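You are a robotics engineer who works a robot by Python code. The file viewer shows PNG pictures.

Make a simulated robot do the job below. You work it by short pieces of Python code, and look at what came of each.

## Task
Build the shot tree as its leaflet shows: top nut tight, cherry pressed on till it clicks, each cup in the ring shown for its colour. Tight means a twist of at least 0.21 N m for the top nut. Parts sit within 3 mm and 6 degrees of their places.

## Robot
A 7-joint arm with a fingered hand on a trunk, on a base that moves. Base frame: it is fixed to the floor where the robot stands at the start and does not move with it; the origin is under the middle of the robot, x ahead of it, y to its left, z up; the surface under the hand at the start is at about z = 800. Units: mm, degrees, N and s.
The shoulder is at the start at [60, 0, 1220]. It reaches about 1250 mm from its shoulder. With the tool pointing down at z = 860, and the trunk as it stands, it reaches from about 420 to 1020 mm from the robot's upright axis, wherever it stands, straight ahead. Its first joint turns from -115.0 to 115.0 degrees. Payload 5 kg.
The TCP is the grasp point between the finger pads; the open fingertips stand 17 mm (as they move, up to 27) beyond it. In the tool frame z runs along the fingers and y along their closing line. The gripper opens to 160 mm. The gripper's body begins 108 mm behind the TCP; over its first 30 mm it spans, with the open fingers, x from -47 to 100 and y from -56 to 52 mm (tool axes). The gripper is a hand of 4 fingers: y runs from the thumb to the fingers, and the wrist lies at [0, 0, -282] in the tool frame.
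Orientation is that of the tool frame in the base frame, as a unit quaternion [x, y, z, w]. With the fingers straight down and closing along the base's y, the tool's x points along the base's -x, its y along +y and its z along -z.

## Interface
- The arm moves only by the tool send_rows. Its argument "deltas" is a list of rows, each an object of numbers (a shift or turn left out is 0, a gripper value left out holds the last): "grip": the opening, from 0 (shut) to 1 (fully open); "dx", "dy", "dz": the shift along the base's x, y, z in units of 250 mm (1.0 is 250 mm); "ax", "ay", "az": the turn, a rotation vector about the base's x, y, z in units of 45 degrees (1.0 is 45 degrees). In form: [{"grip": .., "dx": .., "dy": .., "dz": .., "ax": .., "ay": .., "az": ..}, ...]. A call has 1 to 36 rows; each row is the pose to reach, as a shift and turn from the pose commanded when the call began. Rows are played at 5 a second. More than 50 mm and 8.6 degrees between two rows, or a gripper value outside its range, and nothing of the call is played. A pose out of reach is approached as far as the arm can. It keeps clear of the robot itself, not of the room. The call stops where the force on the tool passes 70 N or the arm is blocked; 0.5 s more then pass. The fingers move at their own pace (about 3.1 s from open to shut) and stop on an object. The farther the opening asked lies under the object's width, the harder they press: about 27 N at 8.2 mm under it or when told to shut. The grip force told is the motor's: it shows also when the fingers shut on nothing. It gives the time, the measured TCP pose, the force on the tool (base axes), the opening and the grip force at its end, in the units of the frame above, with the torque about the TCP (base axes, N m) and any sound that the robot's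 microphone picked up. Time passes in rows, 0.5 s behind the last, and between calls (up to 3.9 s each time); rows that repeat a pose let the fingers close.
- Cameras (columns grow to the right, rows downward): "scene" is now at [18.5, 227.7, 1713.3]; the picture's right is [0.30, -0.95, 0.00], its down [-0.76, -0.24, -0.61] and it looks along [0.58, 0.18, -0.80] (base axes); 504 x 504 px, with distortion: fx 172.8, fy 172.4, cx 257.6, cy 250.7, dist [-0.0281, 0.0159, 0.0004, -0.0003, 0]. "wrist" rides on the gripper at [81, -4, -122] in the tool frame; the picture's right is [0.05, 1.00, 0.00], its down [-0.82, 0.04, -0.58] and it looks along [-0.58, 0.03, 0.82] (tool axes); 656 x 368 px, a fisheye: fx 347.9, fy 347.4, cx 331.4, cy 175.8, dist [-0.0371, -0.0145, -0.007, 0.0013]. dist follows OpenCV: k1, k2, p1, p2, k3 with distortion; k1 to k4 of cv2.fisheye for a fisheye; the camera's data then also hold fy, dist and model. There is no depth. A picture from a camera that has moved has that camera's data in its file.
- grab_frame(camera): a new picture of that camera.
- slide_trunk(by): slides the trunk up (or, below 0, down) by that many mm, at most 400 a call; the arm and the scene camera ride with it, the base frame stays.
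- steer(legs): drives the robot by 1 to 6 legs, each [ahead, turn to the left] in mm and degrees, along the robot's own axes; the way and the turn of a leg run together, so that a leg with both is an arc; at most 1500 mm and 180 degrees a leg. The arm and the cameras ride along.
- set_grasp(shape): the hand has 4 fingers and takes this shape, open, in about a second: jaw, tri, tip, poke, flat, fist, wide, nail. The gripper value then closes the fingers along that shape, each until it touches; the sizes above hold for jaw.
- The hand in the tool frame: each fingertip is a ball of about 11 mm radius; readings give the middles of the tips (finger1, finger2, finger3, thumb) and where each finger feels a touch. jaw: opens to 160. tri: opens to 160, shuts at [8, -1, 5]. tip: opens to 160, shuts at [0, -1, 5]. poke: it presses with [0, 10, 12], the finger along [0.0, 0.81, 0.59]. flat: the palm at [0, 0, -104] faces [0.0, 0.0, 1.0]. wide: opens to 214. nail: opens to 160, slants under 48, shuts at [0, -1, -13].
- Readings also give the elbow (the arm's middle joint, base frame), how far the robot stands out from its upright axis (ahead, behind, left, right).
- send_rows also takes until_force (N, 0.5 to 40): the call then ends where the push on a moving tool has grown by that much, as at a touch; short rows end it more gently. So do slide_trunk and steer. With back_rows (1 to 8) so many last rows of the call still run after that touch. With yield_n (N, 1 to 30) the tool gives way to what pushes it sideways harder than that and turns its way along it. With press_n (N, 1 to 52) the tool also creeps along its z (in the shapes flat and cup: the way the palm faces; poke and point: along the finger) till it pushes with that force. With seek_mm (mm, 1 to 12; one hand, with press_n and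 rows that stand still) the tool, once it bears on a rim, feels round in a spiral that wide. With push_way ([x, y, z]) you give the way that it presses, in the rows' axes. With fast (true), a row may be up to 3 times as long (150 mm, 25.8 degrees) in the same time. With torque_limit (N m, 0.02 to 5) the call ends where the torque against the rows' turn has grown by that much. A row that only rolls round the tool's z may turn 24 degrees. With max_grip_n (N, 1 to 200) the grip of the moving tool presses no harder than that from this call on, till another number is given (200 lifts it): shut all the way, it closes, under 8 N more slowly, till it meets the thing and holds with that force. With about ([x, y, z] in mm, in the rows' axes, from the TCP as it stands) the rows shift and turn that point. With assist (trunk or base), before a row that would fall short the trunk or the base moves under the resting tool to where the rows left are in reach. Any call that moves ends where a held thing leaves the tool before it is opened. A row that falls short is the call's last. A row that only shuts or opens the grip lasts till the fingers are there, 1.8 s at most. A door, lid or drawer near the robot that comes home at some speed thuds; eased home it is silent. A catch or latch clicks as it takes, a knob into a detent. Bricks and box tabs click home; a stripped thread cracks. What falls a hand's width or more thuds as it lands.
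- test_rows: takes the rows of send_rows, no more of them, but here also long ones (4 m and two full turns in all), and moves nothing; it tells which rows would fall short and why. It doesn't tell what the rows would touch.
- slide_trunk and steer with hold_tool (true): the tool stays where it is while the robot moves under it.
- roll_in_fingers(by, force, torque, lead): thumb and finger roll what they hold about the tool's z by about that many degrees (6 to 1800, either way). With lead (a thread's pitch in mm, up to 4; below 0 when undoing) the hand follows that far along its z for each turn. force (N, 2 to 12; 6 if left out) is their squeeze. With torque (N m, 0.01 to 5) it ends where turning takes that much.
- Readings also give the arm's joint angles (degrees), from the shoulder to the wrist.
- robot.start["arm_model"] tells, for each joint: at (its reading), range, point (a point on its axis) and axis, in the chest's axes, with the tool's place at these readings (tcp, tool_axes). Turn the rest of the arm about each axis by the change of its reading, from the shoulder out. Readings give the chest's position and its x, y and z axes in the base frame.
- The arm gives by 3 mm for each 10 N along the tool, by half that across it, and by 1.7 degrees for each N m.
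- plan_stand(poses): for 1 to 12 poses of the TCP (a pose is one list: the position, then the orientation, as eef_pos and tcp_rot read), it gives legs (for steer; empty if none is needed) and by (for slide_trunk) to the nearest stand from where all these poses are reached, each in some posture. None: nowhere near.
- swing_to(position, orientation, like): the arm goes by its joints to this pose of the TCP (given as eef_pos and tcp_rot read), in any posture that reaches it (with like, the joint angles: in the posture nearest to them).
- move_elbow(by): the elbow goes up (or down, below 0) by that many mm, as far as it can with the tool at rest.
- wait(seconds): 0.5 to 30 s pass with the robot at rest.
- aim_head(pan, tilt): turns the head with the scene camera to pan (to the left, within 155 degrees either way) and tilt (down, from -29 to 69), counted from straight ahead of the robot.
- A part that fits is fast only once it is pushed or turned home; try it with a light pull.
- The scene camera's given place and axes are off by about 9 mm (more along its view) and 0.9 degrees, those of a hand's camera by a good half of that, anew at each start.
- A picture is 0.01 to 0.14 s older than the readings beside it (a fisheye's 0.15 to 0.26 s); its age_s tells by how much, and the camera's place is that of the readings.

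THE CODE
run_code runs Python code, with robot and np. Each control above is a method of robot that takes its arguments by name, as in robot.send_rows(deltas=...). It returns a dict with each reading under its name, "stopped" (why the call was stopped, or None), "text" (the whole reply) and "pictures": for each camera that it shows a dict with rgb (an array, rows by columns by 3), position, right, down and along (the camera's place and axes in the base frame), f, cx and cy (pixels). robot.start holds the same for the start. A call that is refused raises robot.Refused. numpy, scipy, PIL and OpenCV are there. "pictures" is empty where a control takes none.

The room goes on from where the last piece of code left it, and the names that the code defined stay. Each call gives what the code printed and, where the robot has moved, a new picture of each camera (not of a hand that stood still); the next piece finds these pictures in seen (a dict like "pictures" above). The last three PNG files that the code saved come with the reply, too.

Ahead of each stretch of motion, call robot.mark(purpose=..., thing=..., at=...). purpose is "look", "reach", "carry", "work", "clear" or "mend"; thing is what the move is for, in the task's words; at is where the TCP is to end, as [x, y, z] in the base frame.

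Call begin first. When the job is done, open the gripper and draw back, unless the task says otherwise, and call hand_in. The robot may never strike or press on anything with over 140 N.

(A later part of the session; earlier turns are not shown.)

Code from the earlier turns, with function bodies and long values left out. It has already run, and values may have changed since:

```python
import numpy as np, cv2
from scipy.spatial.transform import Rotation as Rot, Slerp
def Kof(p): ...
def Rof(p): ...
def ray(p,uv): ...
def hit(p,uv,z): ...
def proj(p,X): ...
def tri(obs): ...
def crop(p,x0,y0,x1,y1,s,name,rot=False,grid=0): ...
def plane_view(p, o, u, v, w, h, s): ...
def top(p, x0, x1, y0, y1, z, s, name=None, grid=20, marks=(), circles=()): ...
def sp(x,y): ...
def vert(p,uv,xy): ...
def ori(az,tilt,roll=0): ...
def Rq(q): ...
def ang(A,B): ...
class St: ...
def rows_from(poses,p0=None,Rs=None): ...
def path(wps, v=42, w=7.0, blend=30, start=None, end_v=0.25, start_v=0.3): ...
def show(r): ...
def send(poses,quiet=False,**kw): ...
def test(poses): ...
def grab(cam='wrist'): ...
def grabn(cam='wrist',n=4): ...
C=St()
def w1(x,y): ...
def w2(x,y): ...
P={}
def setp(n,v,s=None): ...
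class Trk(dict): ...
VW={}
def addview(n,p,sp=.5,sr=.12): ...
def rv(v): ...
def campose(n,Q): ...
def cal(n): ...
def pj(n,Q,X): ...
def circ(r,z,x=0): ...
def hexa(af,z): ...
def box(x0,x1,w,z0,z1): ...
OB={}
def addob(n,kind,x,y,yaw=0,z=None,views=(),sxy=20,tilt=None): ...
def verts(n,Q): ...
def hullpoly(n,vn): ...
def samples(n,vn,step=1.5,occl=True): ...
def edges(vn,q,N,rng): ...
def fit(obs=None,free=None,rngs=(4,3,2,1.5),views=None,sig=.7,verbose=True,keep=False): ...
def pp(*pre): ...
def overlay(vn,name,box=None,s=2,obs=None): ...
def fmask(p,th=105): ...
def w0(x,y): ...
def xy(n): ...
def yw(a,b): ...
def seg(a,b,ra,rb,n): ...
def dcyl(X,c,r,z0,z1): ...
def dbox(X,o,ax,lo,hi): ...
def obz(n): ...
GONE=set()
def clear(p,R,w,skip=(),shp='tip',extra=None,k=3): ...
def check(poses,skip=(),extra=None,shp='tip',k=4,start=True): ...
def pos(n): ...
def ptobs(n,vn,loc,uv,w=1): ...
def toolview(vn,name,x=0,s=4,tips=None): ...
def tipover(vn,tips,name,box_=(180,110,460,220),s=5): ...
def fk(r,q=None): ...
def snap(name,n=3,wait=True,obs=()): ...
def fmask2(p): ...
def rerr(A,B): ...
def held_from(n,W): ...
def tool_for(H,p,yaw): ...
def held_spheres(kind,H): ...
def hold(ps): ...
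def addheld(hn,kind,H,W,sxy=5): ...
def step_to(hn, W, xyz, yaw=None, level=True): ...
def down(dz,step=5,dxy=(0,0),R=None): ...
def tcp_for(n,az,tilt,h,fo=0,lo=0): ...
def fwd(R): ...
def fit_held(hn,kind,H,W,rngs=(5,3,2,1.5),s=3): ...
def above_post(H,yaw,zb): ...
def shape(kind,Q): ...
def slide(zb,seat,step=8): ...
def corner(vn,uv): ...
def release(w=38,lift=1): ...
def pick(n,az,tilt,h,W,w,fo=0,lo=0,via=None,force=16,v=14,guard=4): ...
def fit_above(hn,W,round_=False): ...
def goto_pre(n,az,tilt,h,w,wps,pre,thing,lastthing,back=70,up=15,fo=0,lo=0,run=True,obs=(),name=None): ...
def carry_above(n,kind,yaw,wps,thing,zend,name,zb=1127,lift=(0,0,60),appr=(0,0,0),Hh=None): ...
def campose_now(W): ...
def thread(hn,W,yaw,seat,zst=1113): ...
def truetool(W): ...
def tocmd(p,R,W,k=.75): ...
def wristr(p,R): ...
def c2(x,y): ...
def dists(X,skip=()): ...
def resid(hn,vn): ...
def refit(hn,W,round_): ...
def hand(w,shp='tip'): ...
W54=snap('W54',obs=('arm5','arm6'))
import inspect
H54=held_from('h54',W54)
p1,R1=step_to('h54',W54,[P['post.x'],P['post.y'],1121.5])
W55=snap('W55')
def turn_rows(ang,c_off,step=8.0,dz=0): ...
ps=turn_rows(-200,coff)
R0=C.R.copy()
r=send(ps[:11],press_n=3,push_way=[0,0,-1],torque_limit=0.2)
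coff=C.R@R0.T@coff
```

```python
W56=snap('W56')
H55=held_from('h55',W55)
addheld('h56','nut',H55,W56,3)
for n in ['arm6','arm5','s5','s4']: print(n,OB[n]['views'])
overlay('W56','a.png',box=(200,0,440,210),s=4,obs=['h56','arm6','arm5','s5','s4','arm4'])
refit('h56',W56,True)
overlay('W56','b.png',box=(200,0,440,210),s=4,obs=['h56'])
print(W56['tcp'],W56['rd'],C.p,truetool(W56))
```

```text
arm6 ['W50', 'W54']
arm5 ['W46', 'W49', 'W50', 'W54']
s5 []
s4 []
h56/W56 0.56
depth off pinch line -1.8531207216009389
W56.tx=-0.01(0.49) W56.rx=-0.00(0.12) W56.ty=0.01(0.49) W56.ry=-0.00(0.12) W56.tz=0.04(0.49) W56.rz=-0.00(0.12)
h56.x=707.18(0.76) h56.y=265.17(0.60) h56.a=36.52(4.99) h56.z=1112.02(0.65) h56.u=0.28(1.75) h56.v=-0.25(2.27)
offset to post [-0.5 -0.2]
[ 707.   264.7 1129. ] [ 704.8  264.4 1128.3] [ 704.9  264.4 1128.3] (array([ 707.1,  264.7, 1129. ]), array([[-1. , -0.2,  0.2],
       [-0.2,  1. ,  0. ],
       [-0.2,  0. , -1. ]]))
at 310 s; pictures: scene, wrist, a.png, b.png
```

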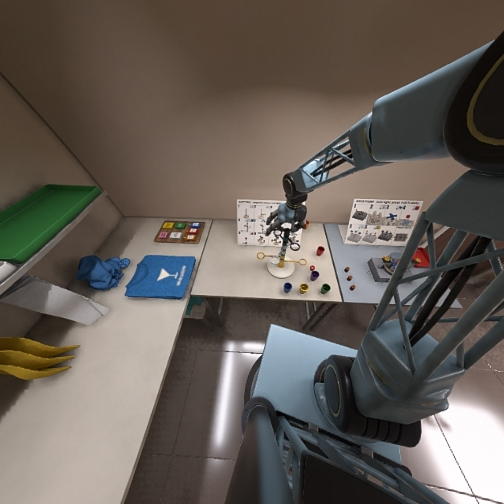

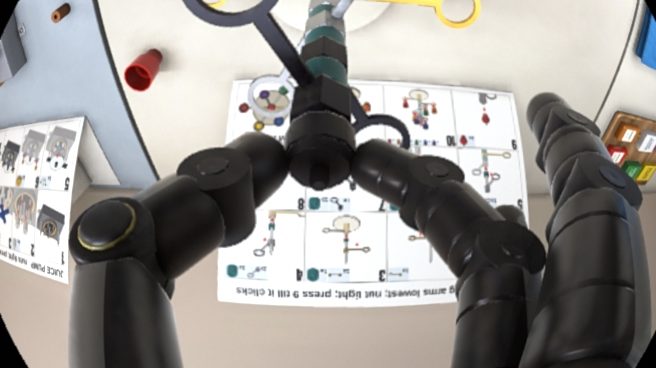

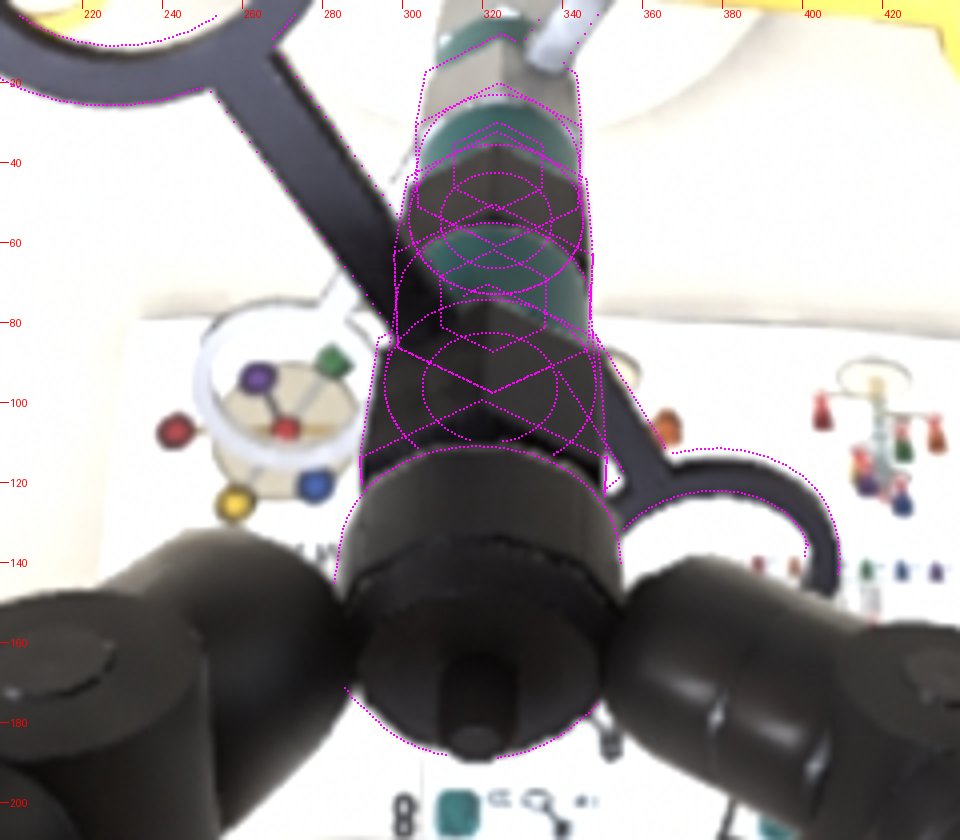

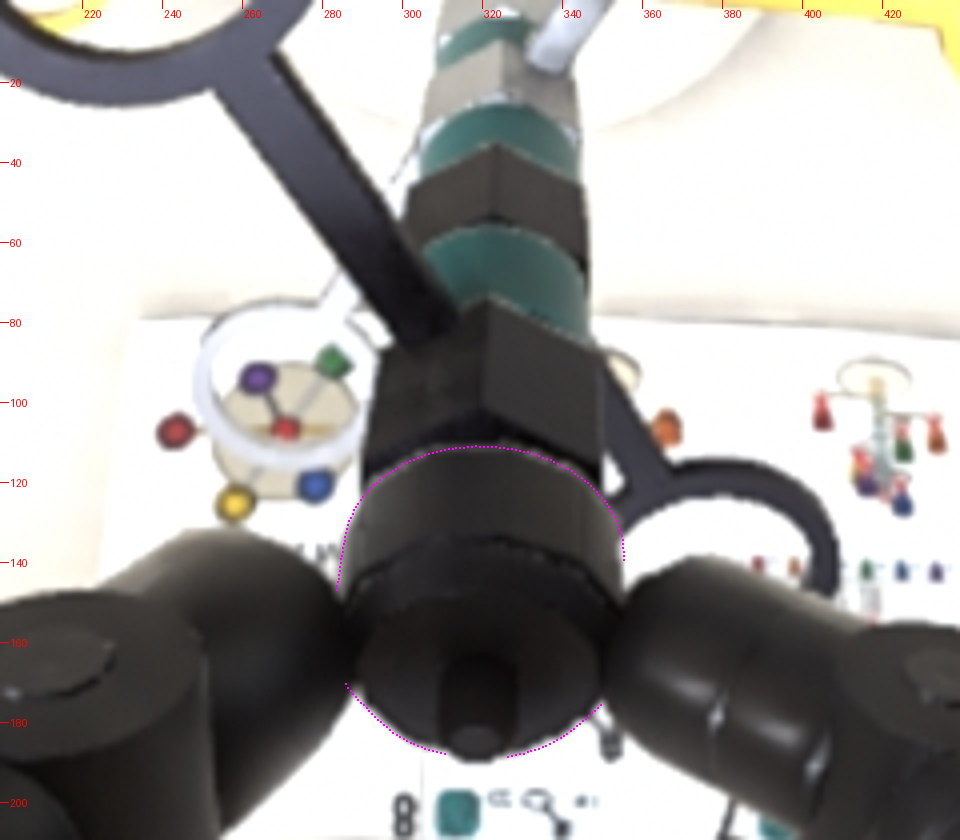

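```python
az0=np.degrees(np.arctan2(*fwd(C.R)[[1,0]]));print(az0)
pt,Rt=truetool(W56)
Rup=ori(az0,0)
Rc=(W56['cmdR']@Rt.T)@Rup
pc=C.p+(np.array([706.9,265.0,1126.5])-pt)
print(pc,rerr(Rc,Rup))
ps=[(C.p+[0,0,0.8],C.R,35),(C.p+[0,0,0.8],C.R,35)]
ps+=path([(pc,Rc,35)],start=ps[-1],v=10,w=5)
test(ps);check(ps,skip=('post',))
robot.mark(purpose='reach',thing='top nut, upright grip for rolling',at=[float(x) for x in pc])
r=send(ps)
W57=snap('W57')
addob('n57','nut',707,265,36,z=(1111.5,2),views=['W57'],sxy=2,tilt=3);GONE.add('n57')
refit('n57',W57,True)
overlay('W57','b.png',box=(200,0,440,210),s=4,obs=['n57','arm6'])
pt,Rt=truetool(W57);print(pt,rerr(Rt,Rup),'nut in tool',held_from('n57',W57)[0])
```

```text
12.121818872787928
[ 704.7  264.7 1125.8] [ 0.   0.  -0.1]
every row is in reach
fingertips at the last pose, as now bent (base frame): [[629.0, 202.0, 1113.0], [685.0, 258.0, 1119.0], [607.0, 257.0, 1127.0], [727.0, 275.0, 1121.0]]
rows 25 clear [(9.7, 'arm6', 'f2_0', 0), (31.3, 's5', 'f2_0', 23), (50.5, 'arm5', 'f2_0', 23), (73.5, 's4', 'f2_0', 23)]
t 316.1 pos [ 705.3  263.9 1124. ] cmd [ 704.7  264.7 1125.8] dR 0.54 F [0.5, -0.1, -0.6] T [0.02, 0.02, 0.02] w 35.5 ff 0.1 stopped None
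  q [23.9, 33.4, 57.9, 109.3, -20.2, 51.2, -160.7] tips [[29.8, 124.9, -15.1], [-0.1, 28.4, 6.3], [-30.4, 125.7, -15.0], [0.8, -30.8, 3.8]]
  > joints allow a turn about the tool's z of: [360.0, -50.0]
n57/W57 0.46
depth off pinch line -2.0217319083917618
W57.tx=-0.02(0.49) W57.rx=0.00(0.12) W57.ty=-0.01(0.49) W57.ry=-0.00(0.12) W57.tz=-0.01(0.49) W57.rz=-0.00(0.12)
n57.x=706.23(0.59) n57.y=266.00(0.68) n57.a=38.20(4.23) n57.z=1111.07(0.62) n57.u=0.59(1.92) n57.v=0.27(1.26)
offset to post [ 0.5 -1.1]
[ 705.7  265.7 1124.9] [-0.2 -0.5 -0.2] nut in tool [ 2.9 -0.5 13.5]
at 317 s; pictures: scene, wrist, b.png
```

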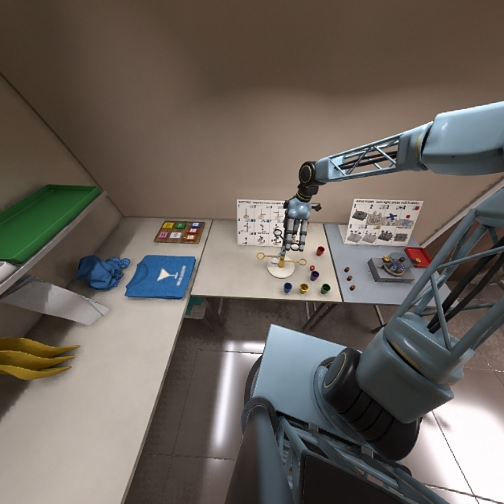

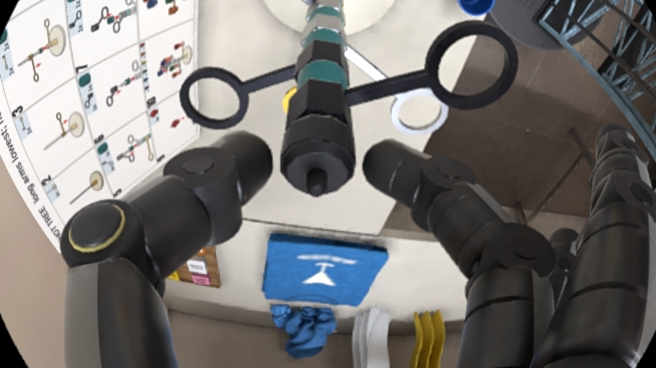

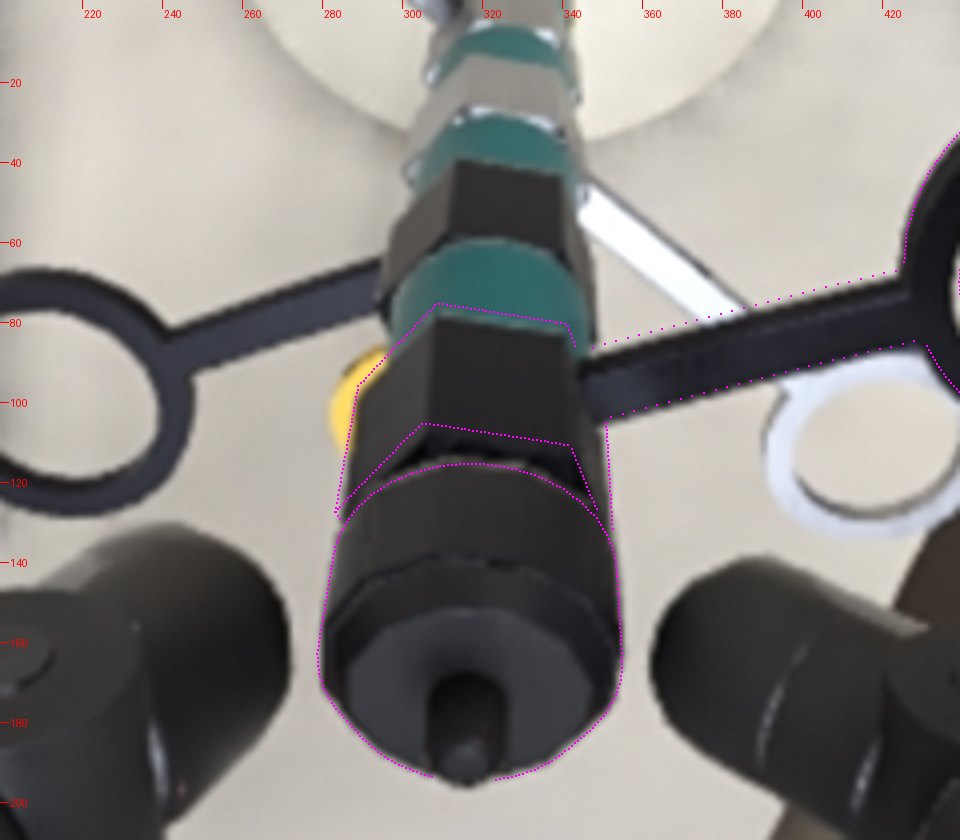

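```python
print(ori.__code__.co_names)
R0=np.diag([-1.,1.,-1.])
print(ori(0,0),ori(90,10),fwd(C.R))
print({k:round(P[k],2) for k in P if k.startswith('blak') or k.startswith('arm6.') or k.startswith('arm.')})
azn=np.degrees(np.arctan2(*fwd(C.R)[[1,0]]))
pt57,Rt57=truetool(W57)
Rup=ori(azn,0);Rcu=(W57['cmdR']@Rt57.T)@Rup
pcu=C.p+[0.5,0.2,1.8]
ps=path([(pcu,Rcu,35)],v=10,w=5)
print(len(ps),azn,rerr(Rcu,C.R));test(ps);check(ps,skip=('post',))
```

```text
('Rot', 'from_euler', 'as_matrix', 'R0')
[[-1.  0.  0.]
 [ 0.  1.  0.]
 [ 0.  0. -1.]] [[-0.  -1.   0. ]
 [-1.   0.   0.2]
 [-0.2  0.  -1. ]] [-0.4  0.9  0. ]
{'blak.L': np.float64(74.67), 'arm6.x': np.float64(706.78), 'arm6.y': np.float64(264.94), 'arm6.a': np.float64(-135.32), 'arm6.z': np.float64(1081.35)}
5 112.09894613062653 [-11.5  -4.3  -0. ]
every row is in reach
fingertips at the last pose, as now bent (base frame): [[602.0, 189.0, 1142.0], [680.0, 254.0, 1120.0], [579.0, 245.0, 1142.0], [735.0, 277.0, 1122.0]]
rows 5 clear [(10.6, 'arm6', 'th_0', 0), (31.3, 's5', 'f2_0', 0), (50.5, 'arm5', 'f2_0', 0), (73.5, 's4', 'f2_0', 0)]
at 317 s; pictures: scene, wrist
```

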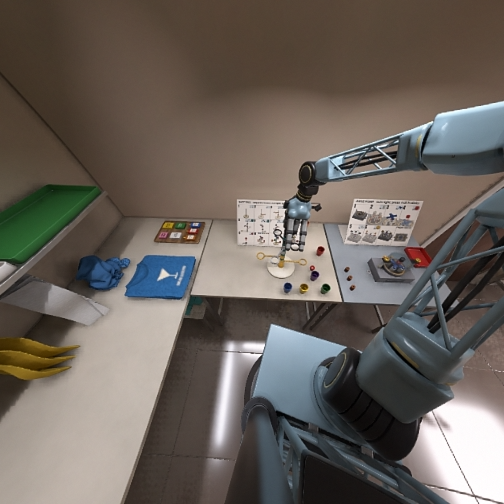

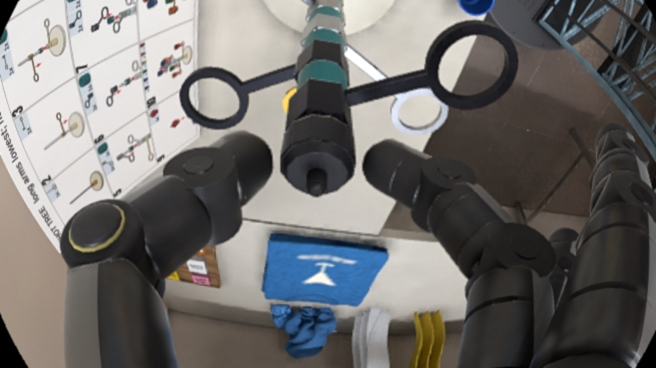

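```python
import dis,types
used=set()
def gl(co):
    for i in dis.get_instructions(co):
        if i.opname=='LOAD_GLOBAL': used.add(i.argval)
    for c in co.co_consts:
        if isinstance(c,types.CodeType): gl(c)
G_=globals()
for k_,v_ in list(G_.items()):
    if isinstance(v_,types.FunctionType) and v_.__globals__ is G_: gl(v_.__code__)
print(sorted(u for u in used if u in G_ and not isinstance(G_[u],(types.FunctionType,types.ModuleType,type))))
robot.mark(purpose='reach',thing='top nut, upright grip',at=[float(x) for x in pcu])
r=send(ps)
W58=snap('W58')
addob('n58','nut',707,265,36,z=(1111.5,2),views=['W58'],sxy=2,tilt=3);GONE.add('n58')
refit('n58',W58,True)
overlay('W58','b.png',box=(200,0,440,210),s=4,obs=['n58','arm6'])
pt,Rt=truetool(W58);print(pt,rerr(Rt,Rup),'nut in tool',held_from('n58',W58)[0])
```

```text
['AM', 'B2', 'BLK', 'C', 'CS', 'GONE', 'HX', 'LBR', 'LEAN', 'LOG', 'MP', 'MR', 'OB', 'P', 'PR', 'PTS', 'R0', 'SD', 'SH', 'TF', 'TR_', 'VW', 'd', 'robot', 'used', 'xs']
t 317.9 pos [ 706.2  265.7 1125.6] cmd [ 705.2  264.9 1127.6] dR 0.23 F [-0.3, 1.0, 0.0] T [0.03, -0.02, 0.02] w 35.5 ff 0.1 stopped None
  q [14.2, 30.5, 51.7, 108.0, -28.2, 55.7, -152.1] tips [[29.8, 124.9, -15.1], [-0.1, 28.4, 6.3], [-30.4, 125.7, -15.0], [0.8, -30.8, 3.8]]
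  > joints allow a turn about the tool's z of: [360.0, -50.0]
n58/W58 0.51
depth off pinch line 0.035193264631182344
W58.tx=-0.00(0.49) W58.rx=0.00(0.12) W58.ty=-0.03(0.49) W58.ry=0.00(0.12) W58.tz=0.01(0.49) W58.rz=0.00(0.12)
n58.x=706.87(0.59) n58.y=265.27(0.63) n58.a=37.52(4.73) n58.z=1111.90(0.66) n58.u=0.20(1.91) n58.v=-0.33(1.40)
offset to post [-0.2 -0.3]
[ 707.6  266.2 1126.5] [0.4 0.5 0.4] nut in tool [ 0.7  0.9 14.6]
at 318 s; pictures: scene, wrist, b.png
```

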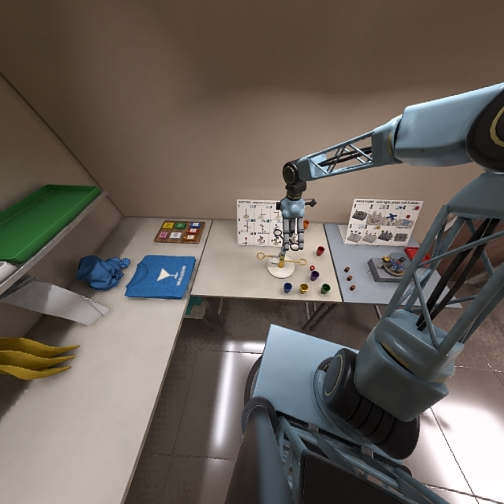

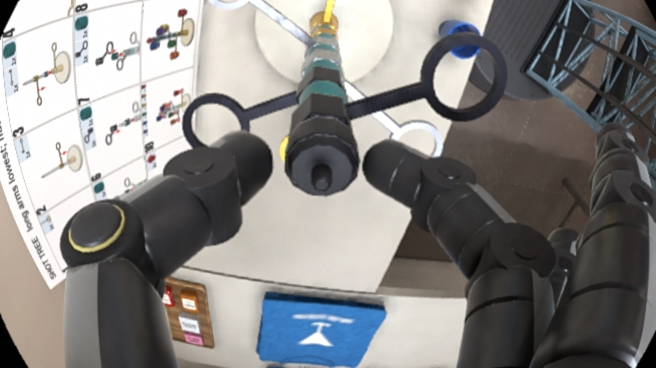

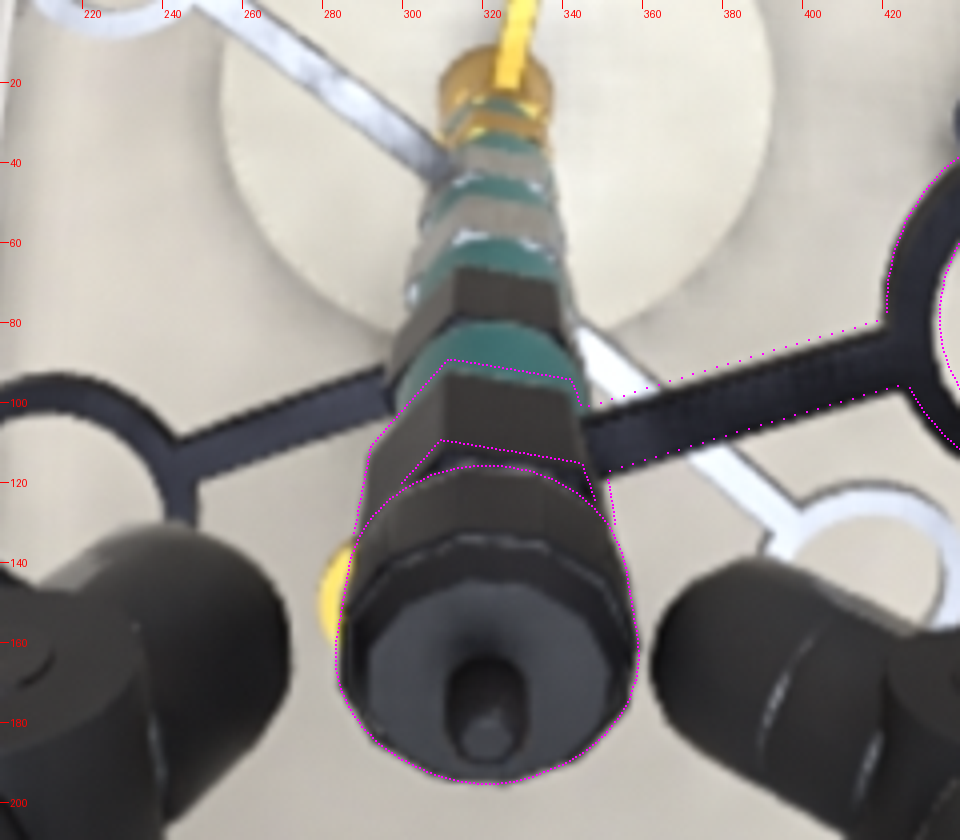

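```python
robot.mark(purpose='work',thing='top nut, screw it down',at=[float(x) for x in C.p])
coff=Rt@np.array([0.5,0.4,0]);coff[2]=0
ps=turn_rows(-120,coff,step=8)
test(ps)
r=send([(C.p,C.R,0)],max_grip_n=10);C.g=r['gripper_width']
if abs(r['wrist_force'][0])<5 and abs(r['wrist_force'][1])<5:
    r=send(ps,press_n=3,push_way=[0,0,-1],torque_limit=0.15)
W59=snap('W59')
addob('n59','nut',707,265,36,z=(1111.2,2),views=['W59'],sxy=2,tilt=3);GONE.add('n59')
refit('n59',W59,True)
overlay('W59','b.png',box=(200,0,440,210),s=4,obs=['n59','arm6'])
pt,Rt=truetool(W59);print(pt,'nut in tool',held_from('n59',W59)[0])
```

```text
every row is in reach
fingertips at the last pose, as now bent (base frame): [[693.0, 392.0, 1142.0], [710.0, 292.0, 1120.0], [753.0, 384.0, 1142.0], [702.0, 233.0, 1122.0]]
t 319.7 pos [ 705.7  265.2 1125.4] cmd [ 705.2  264.9 1127.6] dR 0.34 F [-1.9, -0.1, 0.3] T [0.02, 0.05, 0.03] w 25.2 ff 10.6 stopped None
  q [14.2, 30.5, 51.7, 108.1, -28.2, 55.6, -152.1] tips [[30.1, 112.7, -5.0], [-0.6, 23.0, 6.4], [-30.5, 112.2, -5.1], [-0.6, -24.7, 4.0]]
  > mean force: [-0.78, -0.27, 0.18]
  > touch: [-, [-0.5, 16.0, 5.9], -, [0.8, -13.7, 4.7]]
  > joints allow a turn about the tool's z of: [360.0, -50.0]
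t 323.2 pos [ 706.4  264.2 1123.2] cmd [ 706.4  264.2 1123.2] dR 0.00 F [-1.1, -0.6, 3.2] T [-0.01, -0.01, 0.06] w 24.9 ff 10.1 stopped None
  q [-6.2, 23.0, 24.0, 108.5, -11.6, 50.7, -46.6] tips [[29.5, 94.0, 3.8], [-0.6, 23.0, 6.4], [-30.4, 94.1, 3.7], [-0.6, -24.7, 4.0]]
  > touch: [-, [0.5, 14.8, 5.7], -, [2.0, -15.1, 4.4]]
  > joints allow a turn about the tool's z of: [280.0, -170.0]
n59/W59 0.54
depth off pinch line -0.1167183438187289
W59.tx=0.04(0.49) W59.rx=0.00(0.12) W59.ty=-0.01(0.49) W59.ry=0.01(0.12) W59.tz=0.10(0.49) W59.rz=0.00(0.12)
n59.x=706.25(0.63) n59.y=264.46(0.58) n59.a=36.99(4.68) n59.z=1112.56(0.65) n59.u=-0.53(2.05) n59.v=0.25(1.92)
offset to post [0.4 0.5]
[ 707.1  264.4 1126.4] nut in tool [ 0.9 -0.2 13.9]
at 324 s; pictures: scene, wrist, b.png
```

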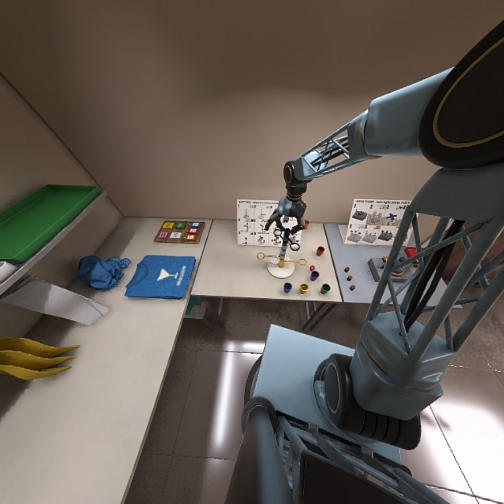

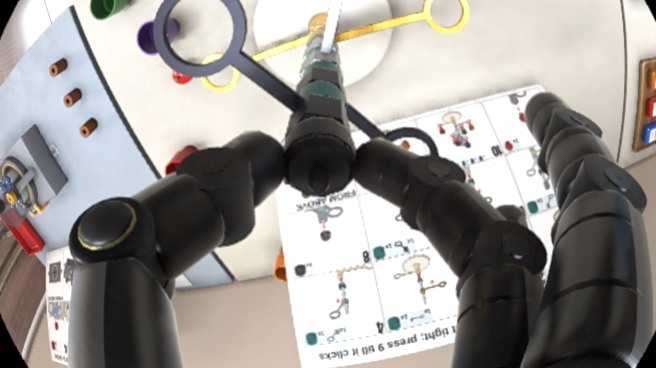

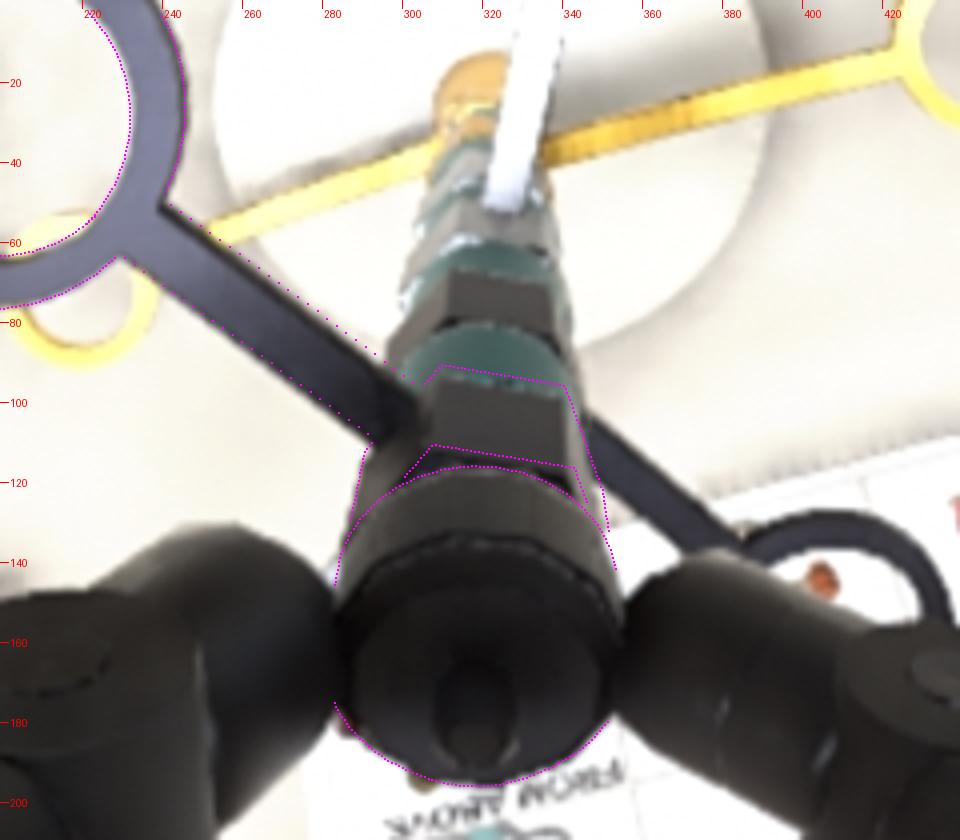

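```python
robot.mark(purpose='work',thing='top nut, screw it tight',at=[706.5,264.5,1120.5])
r=robot.roll_in_fingers(by=900,force=8,torque=0.29,lead=1.25)
print(r['text'])
def sync(r):
    C.r=r;C.p=np.array(r['eef_pos'],float);C.R=Rot.from_quat(r['tcp_rot']).as_matrix();C.g=r['gripper_width']
sync(r)
W60=snap('W60')
addob('n60','nut',707,265,36,z=(1108.5,3),views=['W60'],sxy=2,tilt=3);GONE.add('n60')
refit('n60',W60,True)
overlay('W60','b.png',box=(200,0,440,210),s=4,obs=['n60','arm6'])
pt,Rt=truetool(W60);print(pt,'nut in tool',held_from('n60',W60)[0])
```

```text
time: 388.5
eef_pos: [705.6, 264.5, 1119.4]
tcp_rot: [0.978, 0.208, 0.005, -0.002]
wrist_force: [0.2, -0.2, -0.3]
mean force: [0.0, 0.03, 0.12]
wrist_torque: [0.01, 0.0, 0.01]
gripper_width: 33.4
finger_force: 0.0
shape: tip
fingertips: [[29.6, 124.1, -15.2], [0.3, 27.8, 7.4], [-29.8, 123.3, -14.9], [-0.1, -29.8, 3.7]]
joint angles: [-43.6, 22.6, -21.8, 109.3, 10.8, 49.4, 82.5]
elbow: [339.9, 146.9, 1665.0]
trunk travel left (down, up): [-575.0, 415.0]
robot x, y, heading: [104.7, 2.1, 0.3]
stands out: [701.0, 310.0, 350.0, 350.0]
chest position: [102.7, -0.4, 1219.6]
chest axes: [[1.0, 0.0022, -0.0001], [-0.0022, 1.0, -0.0002], [0.0001, 0.0002, 1.0]]
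head pan, tilt: [17.4, 52.7]
fingers rolled: 868.0
strokes: 7
n60/W60 0.51
depth off pinch line 0.5006806167985152
W60.tx=-0.00(0.49) W60.rx=0.00(0.12) W60.ty=-0.02(0.49) W60.ry=-0.00(0.12) W60.tz=-0.02(0.49) W60.rz=0.00(0.12)
n60.x=706.38(0.61) n60.y=264.72(0.59) n60.a=39.02(4.61) n60.z=1108.55(0.70) n60.u=-0.19(1.36) n60.v=0.07(2.09)
offset to post [0.3 0.2]
[ 706.   265.  1121.1] nut in tool [ 0.1  0.4 12.6]
at 389 s; pictures: scene, wrist, b.png
```

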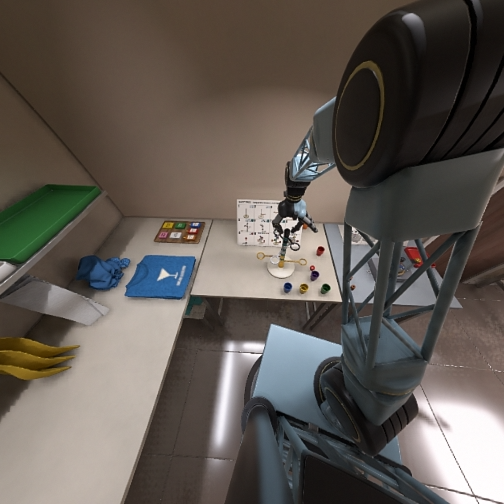

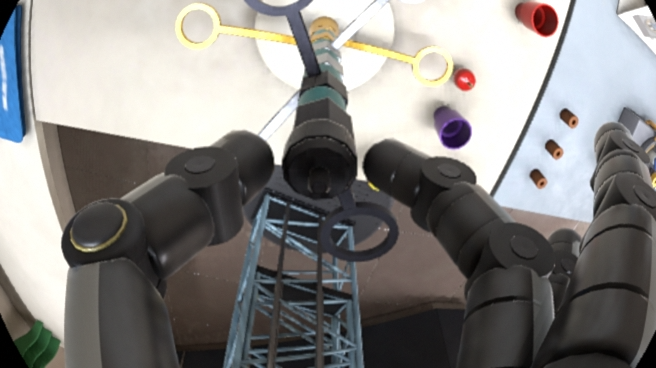

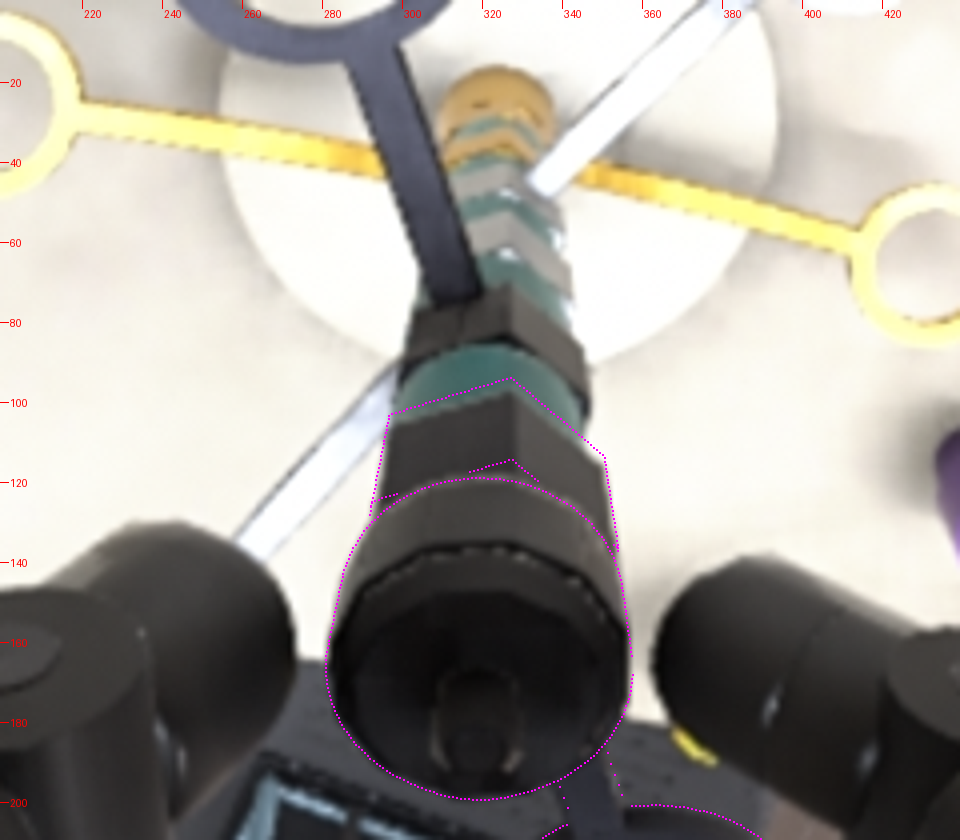

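```python
r=robot.roll_in_fingers(by=1200,force=10,torque=0.29,lead=1.15)
print(r['text'])
sync(r)
W61=snap('W61')
addob('n61','nut',707,265,36,z=(1105.5,3),views=['W61'],sxy=2,tilt=3);GONE.add('n61')
refit('n61',W61,True)
overlay('W61','b.png',box=(200,0,440,210),s=4,obs=['n61','arm6'])
pt,Rt=truetool(W61);print(pt,'nut in tool',held_from('n61',W61)[0])
```

```text
time: 436.2
eef_pos: [707.4, 265.1, 1114.9]
tcp_rot: [0.995, -0.1, 0.003, 0.003]
wrist_force: [-0.4, 0.4, -0.5]
mean force: [-0.05, -0.07, 0.23]
wrist_torque: [-0.01, 0.03, -0.01]
gripper_width: 33.4
finger_force: 0.1
shape: tip
fingertips: [[29.6, 93.4, 4.2], [0.4, 25.5, 5.1], [-29.8, 93.9, 4.1], [-0.1, -26.8, 3.3]]
joint angles: [-52.7, 25.2, -33.3, 108.9, 17.0, 50.7, 112.8]
elbow: [328.6, 180.3, 1653.7]
trunk travel left (down, up): [-575.0, 415.0]
robot x, y, heading: [104.7, 2.1, 0.3]
stands out: [710.0, 310.0, 350.0, 350.0]
chest position: [102.7, -0.4, 1219.6]
chest axes: [[1.0, 0.0022, -0.0001], [-0.0022, 1.0, -0.0002], [0.0001, 0.0002, 1.0]]
head pan, tilt: [17.4, 52.7]
fingers rolled: 395.0
strokes: 6
stopped: the twist at the wrist rose to the torque asked for
n61/W61 0.54
depth off pinch line 0.08694669741492084
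W61.tx=0.03(0.49) W61.rx=0.00(0.12) W61.ty=-0.03(0.49) W61.ry=0.01(0.12) W61.tz=0.04(0.49) W61.rz=0.00(0.12)
n61.x=707.10(0.64) n61.y=265.51(0.58) n61.a=34.24(4.73) n61.z=1107.38(0.69) n61.u=0.61(1.48) n61.v=-0.04(2.10)
offset to post [-0.4 -0.6]
[ 707.3  265.8 1117.5] nut in tool [-0.2  0.3 10.2]
at 437 s; pictures: scene, wrist, b.png
```

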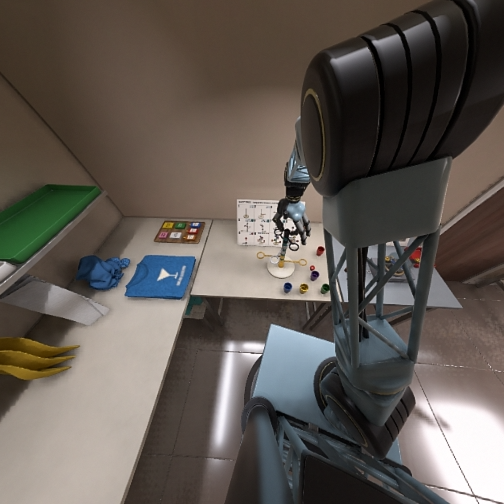

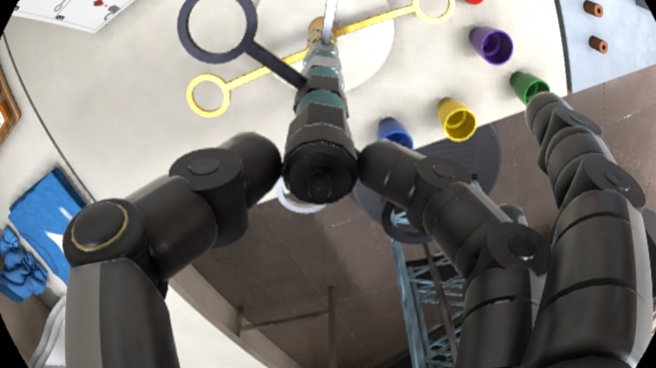

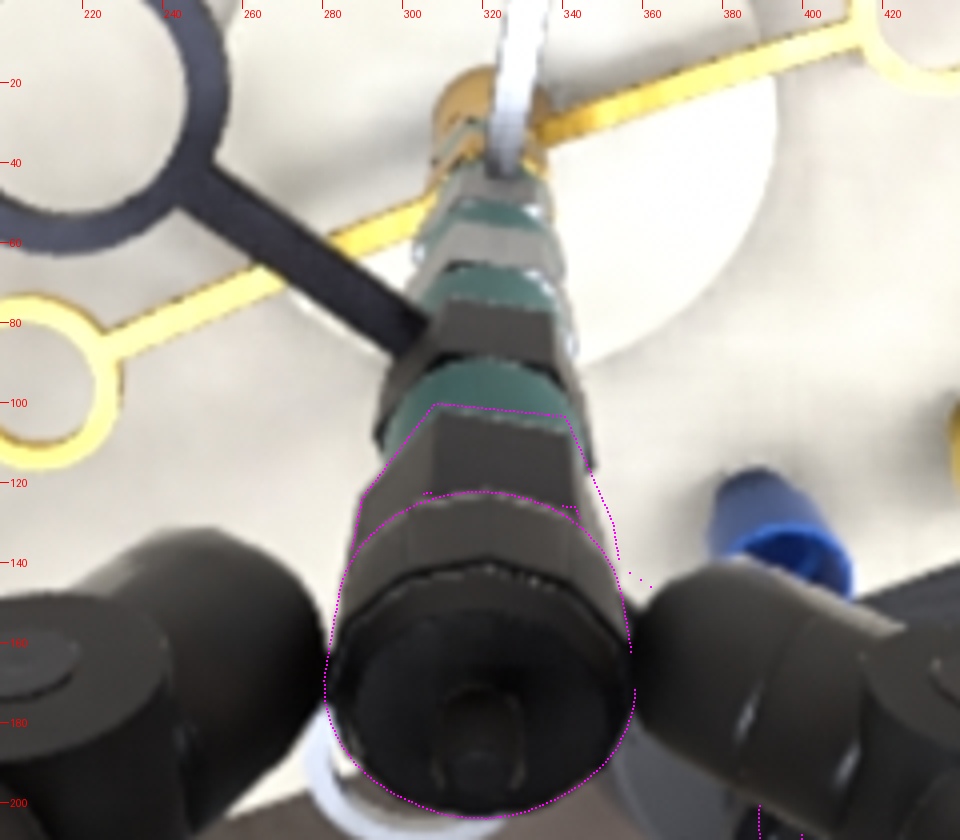

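```python
robot.mark(purpose='work',thing='top nut, last twist to its torque',at=[float(x) for x in C.p+[0,0,4.5]])
p_=C.p+[0,0,4.5]
r=send([(C.p+[0,0,2.5],C.R,None),(p_,C.R,None),(p_,C.R,0)],max_grip_n=18);C.g=r['gripper_width']
T0=np.array(r['wrist_torque']);Ra=Rot.from_quat(r['tcp_rot']).as_matrix()
ps=turn_rows(-36,[0,0,0],step=1.5)
r=send(ps,torque_limit=0.26)
print(r['text'])
Rb=Rot.from_quat(r['tcp_rot']).as_matrix();print('turned',rerr(Rb,Ra),'T0',T0)
```

```text
t 438.6 pos [ 705.5  264.7 1119.7] cmd [ 707.4  265.1 1119.4] dR 0.11 F [0.0, 0.5, -0.1] T [-0.07, -0.01, -0.06] w 23.9 ff 17.3 stopped None
  q [-52.9, 24.8, -33.5, 108.8, 16.7, 51.1, 113.1] tips [[30.3, 109.1, -2.8], [-0.5, 21.8, 5.9], [-30.2, 111.6, -3.0], [0.2, -24.0, 3.9]]
  > touch: [-, [1.5, 14.7, 6.6], -, [-0.4, -13.4, 4.2]]
  > joints allow a turn about the tool's z of: [100.0, -350.0]
t 440.5 pos [ 705.7  264.9 1119.5] cmd [ 705.7  264.9 1119.5] dR 0.00 F [-0.8, 0.2, 0.8] T [0.0, -0.02, 0.22] w 23.4 ff 17.8 stopped stopped in row 6: the torque grew by the amount asked; the commanded pose is now the measured one
  q [-54.2, 25.3, -35.1, 108.6, 17.4, 51.5, 119.6] tips [[30.4, 94.3, 5.0], [-0.5, 21.8, 5.9], [-29.8, 99.8, 3.0], [-0.2, -23.7, 4.4]]
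  > touch: [-, [-0.3, 13.7, 4.2], -, [0.2, -13.7, 3.2]]
  > joints allow a turn about the tool's z of: [90.0, -360.0]
  > stopped in row 6: the torque grew by the amount asked; the commanded pose is now the measured one
time: 440.5
eef_pos: [705.7, 264.9, 1119.5]
tcp_rot: [0.987, -0.163, 0.003, 0.005]
wrist_force: [-0.8, 0.2, 0.8]
wrist_torque: [0.0, -0.02, 0.22]
gripper_width: 23.4
finger_force: 17.8
shape: tip
fingertips: [[30.4, 94.3, 5.0], [-0.5, 21.8, 5.9], [-29.8, 99.8, 3.0], [-0.2, -23.7, 4.4]]
touch: [-, [-0.3, 13.7, 4.2], -, [0.2, -13.7, 3.2]]
joint angles: [-54.2, 25.3, -35.1, 108.6, 17.4, 51.5, 119.6]
elbow: [324.8, 185.0, 1653.9]
joints allow a turn about the tool's z of: [90.0, -360.0]
trunk travel left (down, up): [-575.0, 415.0]
robot x, y, heading: [104.7, 2.1, 0.3]
stands out: [708.0, 310.0, 350.0, 350.0]
chest position: [102.7, -0.4, 1219.7]
chest axes: [[1.0, 0.0022, 0.0], [-0.0022, 1.0, -0.0002], [0.0, 0.0002, 1.0]]
head pan, tilt: [17.4, 52.7]
stopped in row 6: the torque grew by the amount asked; the commanded pose is now the measured one
turned [-0.2 -0.  -7.2] T0 [-0.1 -0.  -0.1]
at 441 s; pictures: scene, wrist
```

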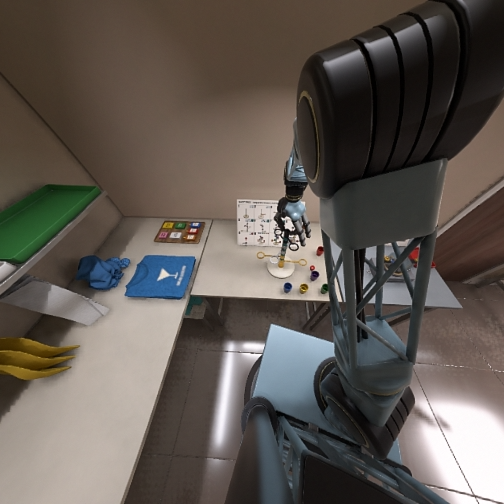

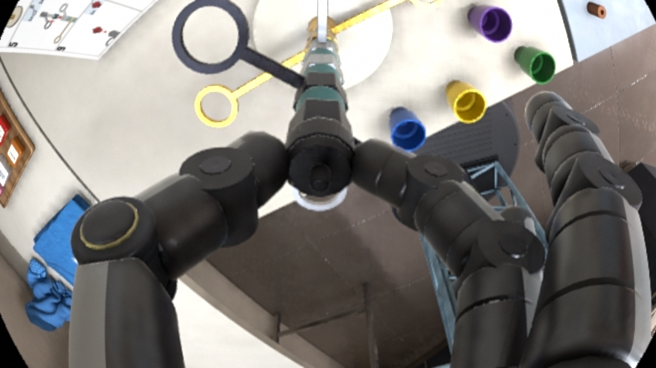

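```python
Ra=C.R.copy()
ps=turn_rows(-14,[0,0,0],step=1.0)
r=send(ps,torque_limit=0.07)
Rb=Rot.from_quat(r['tcp_rot']).as_matrix();print('turned',rerr(Rb,Ra),r['wrist_torque'])
W62=snap('W62')
print(C.r['wrist_torque'])
addob('n62','nut',707,265,36,z=(1106,3),views=['W62'],sxy=2,tilt=3);GONE.add('n62')
refit('n62',W62,True)
overlay('W62','b.png',s=2,obs=['n62','arm6','arm5','arm1','arm2','purple','yellow','blue','green','cherry'])
```

```text
t 443.7 pos [ 707.1  265.1 1119.7] cmd [ 707.1  265.1 1119.7] dR 0.00 F [0.2, -0.5, 0.3] T [-0.01, 0.01, 0.25] w 23.1 ff 18.2 stopped stopped in row 8: the torque grew by the amount asked; the commanded pose is now the measured one
  q [-55.3, 25.8, -36.6, 108.5, 18.2, 51.8, 125.6] tips [[30.4, 94.3, 5.0], [-0.6, 21.0, 6.4], [-29.8, 99.8, 3.0], [-0.2, -23.7, 4.4]]
  > touch: [-, [0.0, 14.4, 5.9], -, [-0.3, -13.8, 2.8]]
  > joints allow a turn about the tool's z of: [80.0, -360.0]
  > stopped in row 8: the torque grew by the amount asked; the commanded pose is now the measured one
turned [-0.1 -0.1 -6.7] [-0.01, 0.01, 0.25]
[-0.02, 0.03, 0.27]
n62/W62 0.61
depth off pinch line 0.4623662211243934
W62.tx=-0.02(0.49) W62.rx=0.00(0.12) W62.ty=-0.02(0.49) W62.ry=-0.00(0.12) W62.tz=0.01(0.49) W62.rz=-0.00(0.12)
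n62.x=706.66(0.63) n62.y=265.00(0.61) n62.a=33.88(5.37) n62.z=1106.91(0.72) n62.u=-0.59(2.11) n62.v=0.05(1.94)
offset to post [ 0.  -0.1]
at 444 s; pictures: scene, wrist, b.png
```

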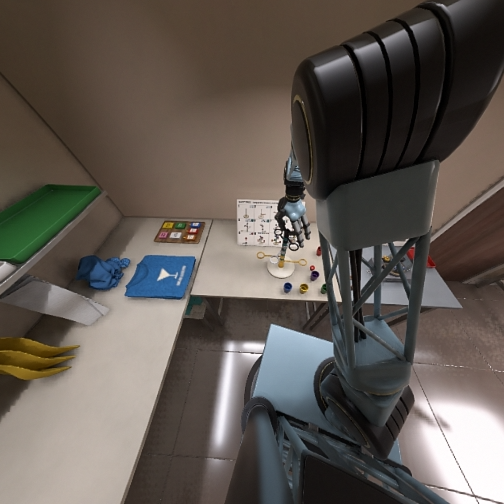

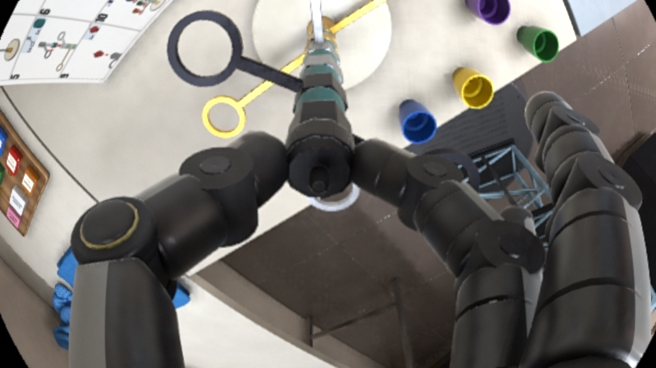

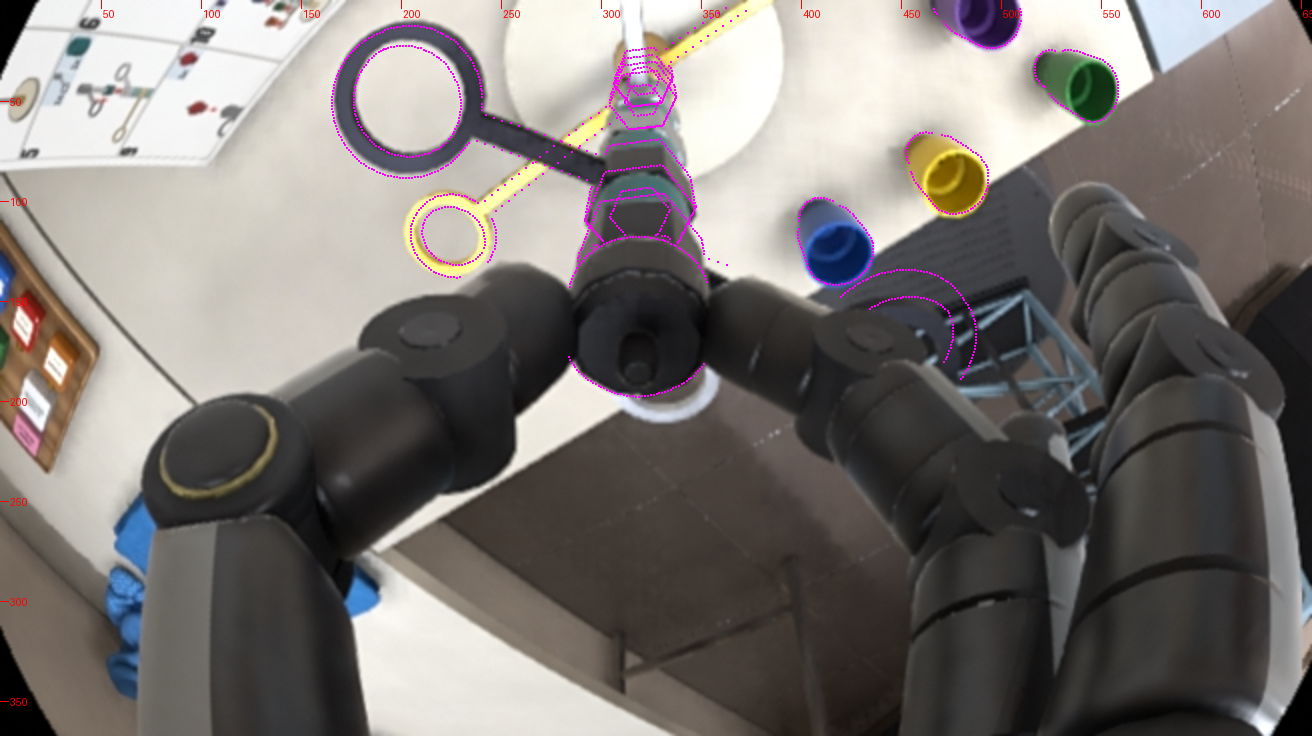

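```python
addob('nutF','nut',P['post.x'],P['post.y'],0,z=(1106.5,1),views=[],sxy=1)
print({k:round(float(P[k]),2) for k in P if 'cher' in k or k.startswith('nut.') or k.startswith('cup.')})
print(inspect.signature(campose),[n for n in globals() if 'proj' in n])
from PIL import Image
tiles=[]
for vn,Wv in VW.items():
    if not vn.startswith('W'): continue
    try:
        o,Rc=campose(vn,P);q=Rc.T@(pos('cherry')+[0,0,22]-o)
        th=np.arctan2(np.hypot(q[0],q[1]),q[2]);ph=np.arctan2(q[1],q[0]);k=Wv['dist']
        rd=th*(1+k[0]*th**2+k[1]*th**4+k[2]*th**6+k[3]*th**8)
        u,v=Wv['cx']+Wv['f']*rd*np.cos(ph),Wv['cy']+Wv['f']*rd*np.sin(ph)
        if 10<u<646 and 10<v<358: tiles.append((np.linalg.norm(q),vn,u,v))
    except Exception as e: print(vn,e)
tiles.sort();print([(int(t[0]),t[1]) for t in tiles])
im=Image.new('RGB',(1280,640))
for i,(dd,vn,u,v) in enumerate(tiles[:8]):
    hw=int(45*348/dd);a=Image.fromarray(np.asarray(VW[vn]['rgb']).astype(np.uint8)).crop((int(u-hw),int(v-hw),int(u+hw),int(v+hw))).resize((320,320),Image.BICUBIC).rotate(180)
    im.paste(a,(320*(i%4),320*(i//4)))
im.save('a.png')
```

```text
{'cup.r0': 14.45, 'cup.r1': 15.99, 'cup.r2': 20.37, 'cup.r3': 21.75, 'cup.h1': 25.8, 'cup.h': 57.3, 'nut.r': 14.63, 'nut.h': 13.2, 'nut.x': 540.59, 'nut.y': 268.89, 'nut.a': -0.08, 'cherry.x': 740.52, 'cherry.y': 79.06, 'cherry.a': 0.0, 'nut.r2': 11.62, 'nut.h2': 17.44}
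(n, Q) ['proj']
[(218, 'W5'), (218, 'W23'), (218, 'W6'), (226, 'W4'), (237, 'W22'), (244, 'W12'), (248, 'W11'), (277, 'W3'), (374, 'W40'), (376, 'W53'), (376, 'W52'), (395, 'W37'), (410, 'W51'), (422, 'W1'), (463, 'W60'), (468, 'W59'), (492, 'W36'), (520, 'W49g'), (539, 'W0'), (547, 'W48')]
at 444 s; pictures: a.png
```

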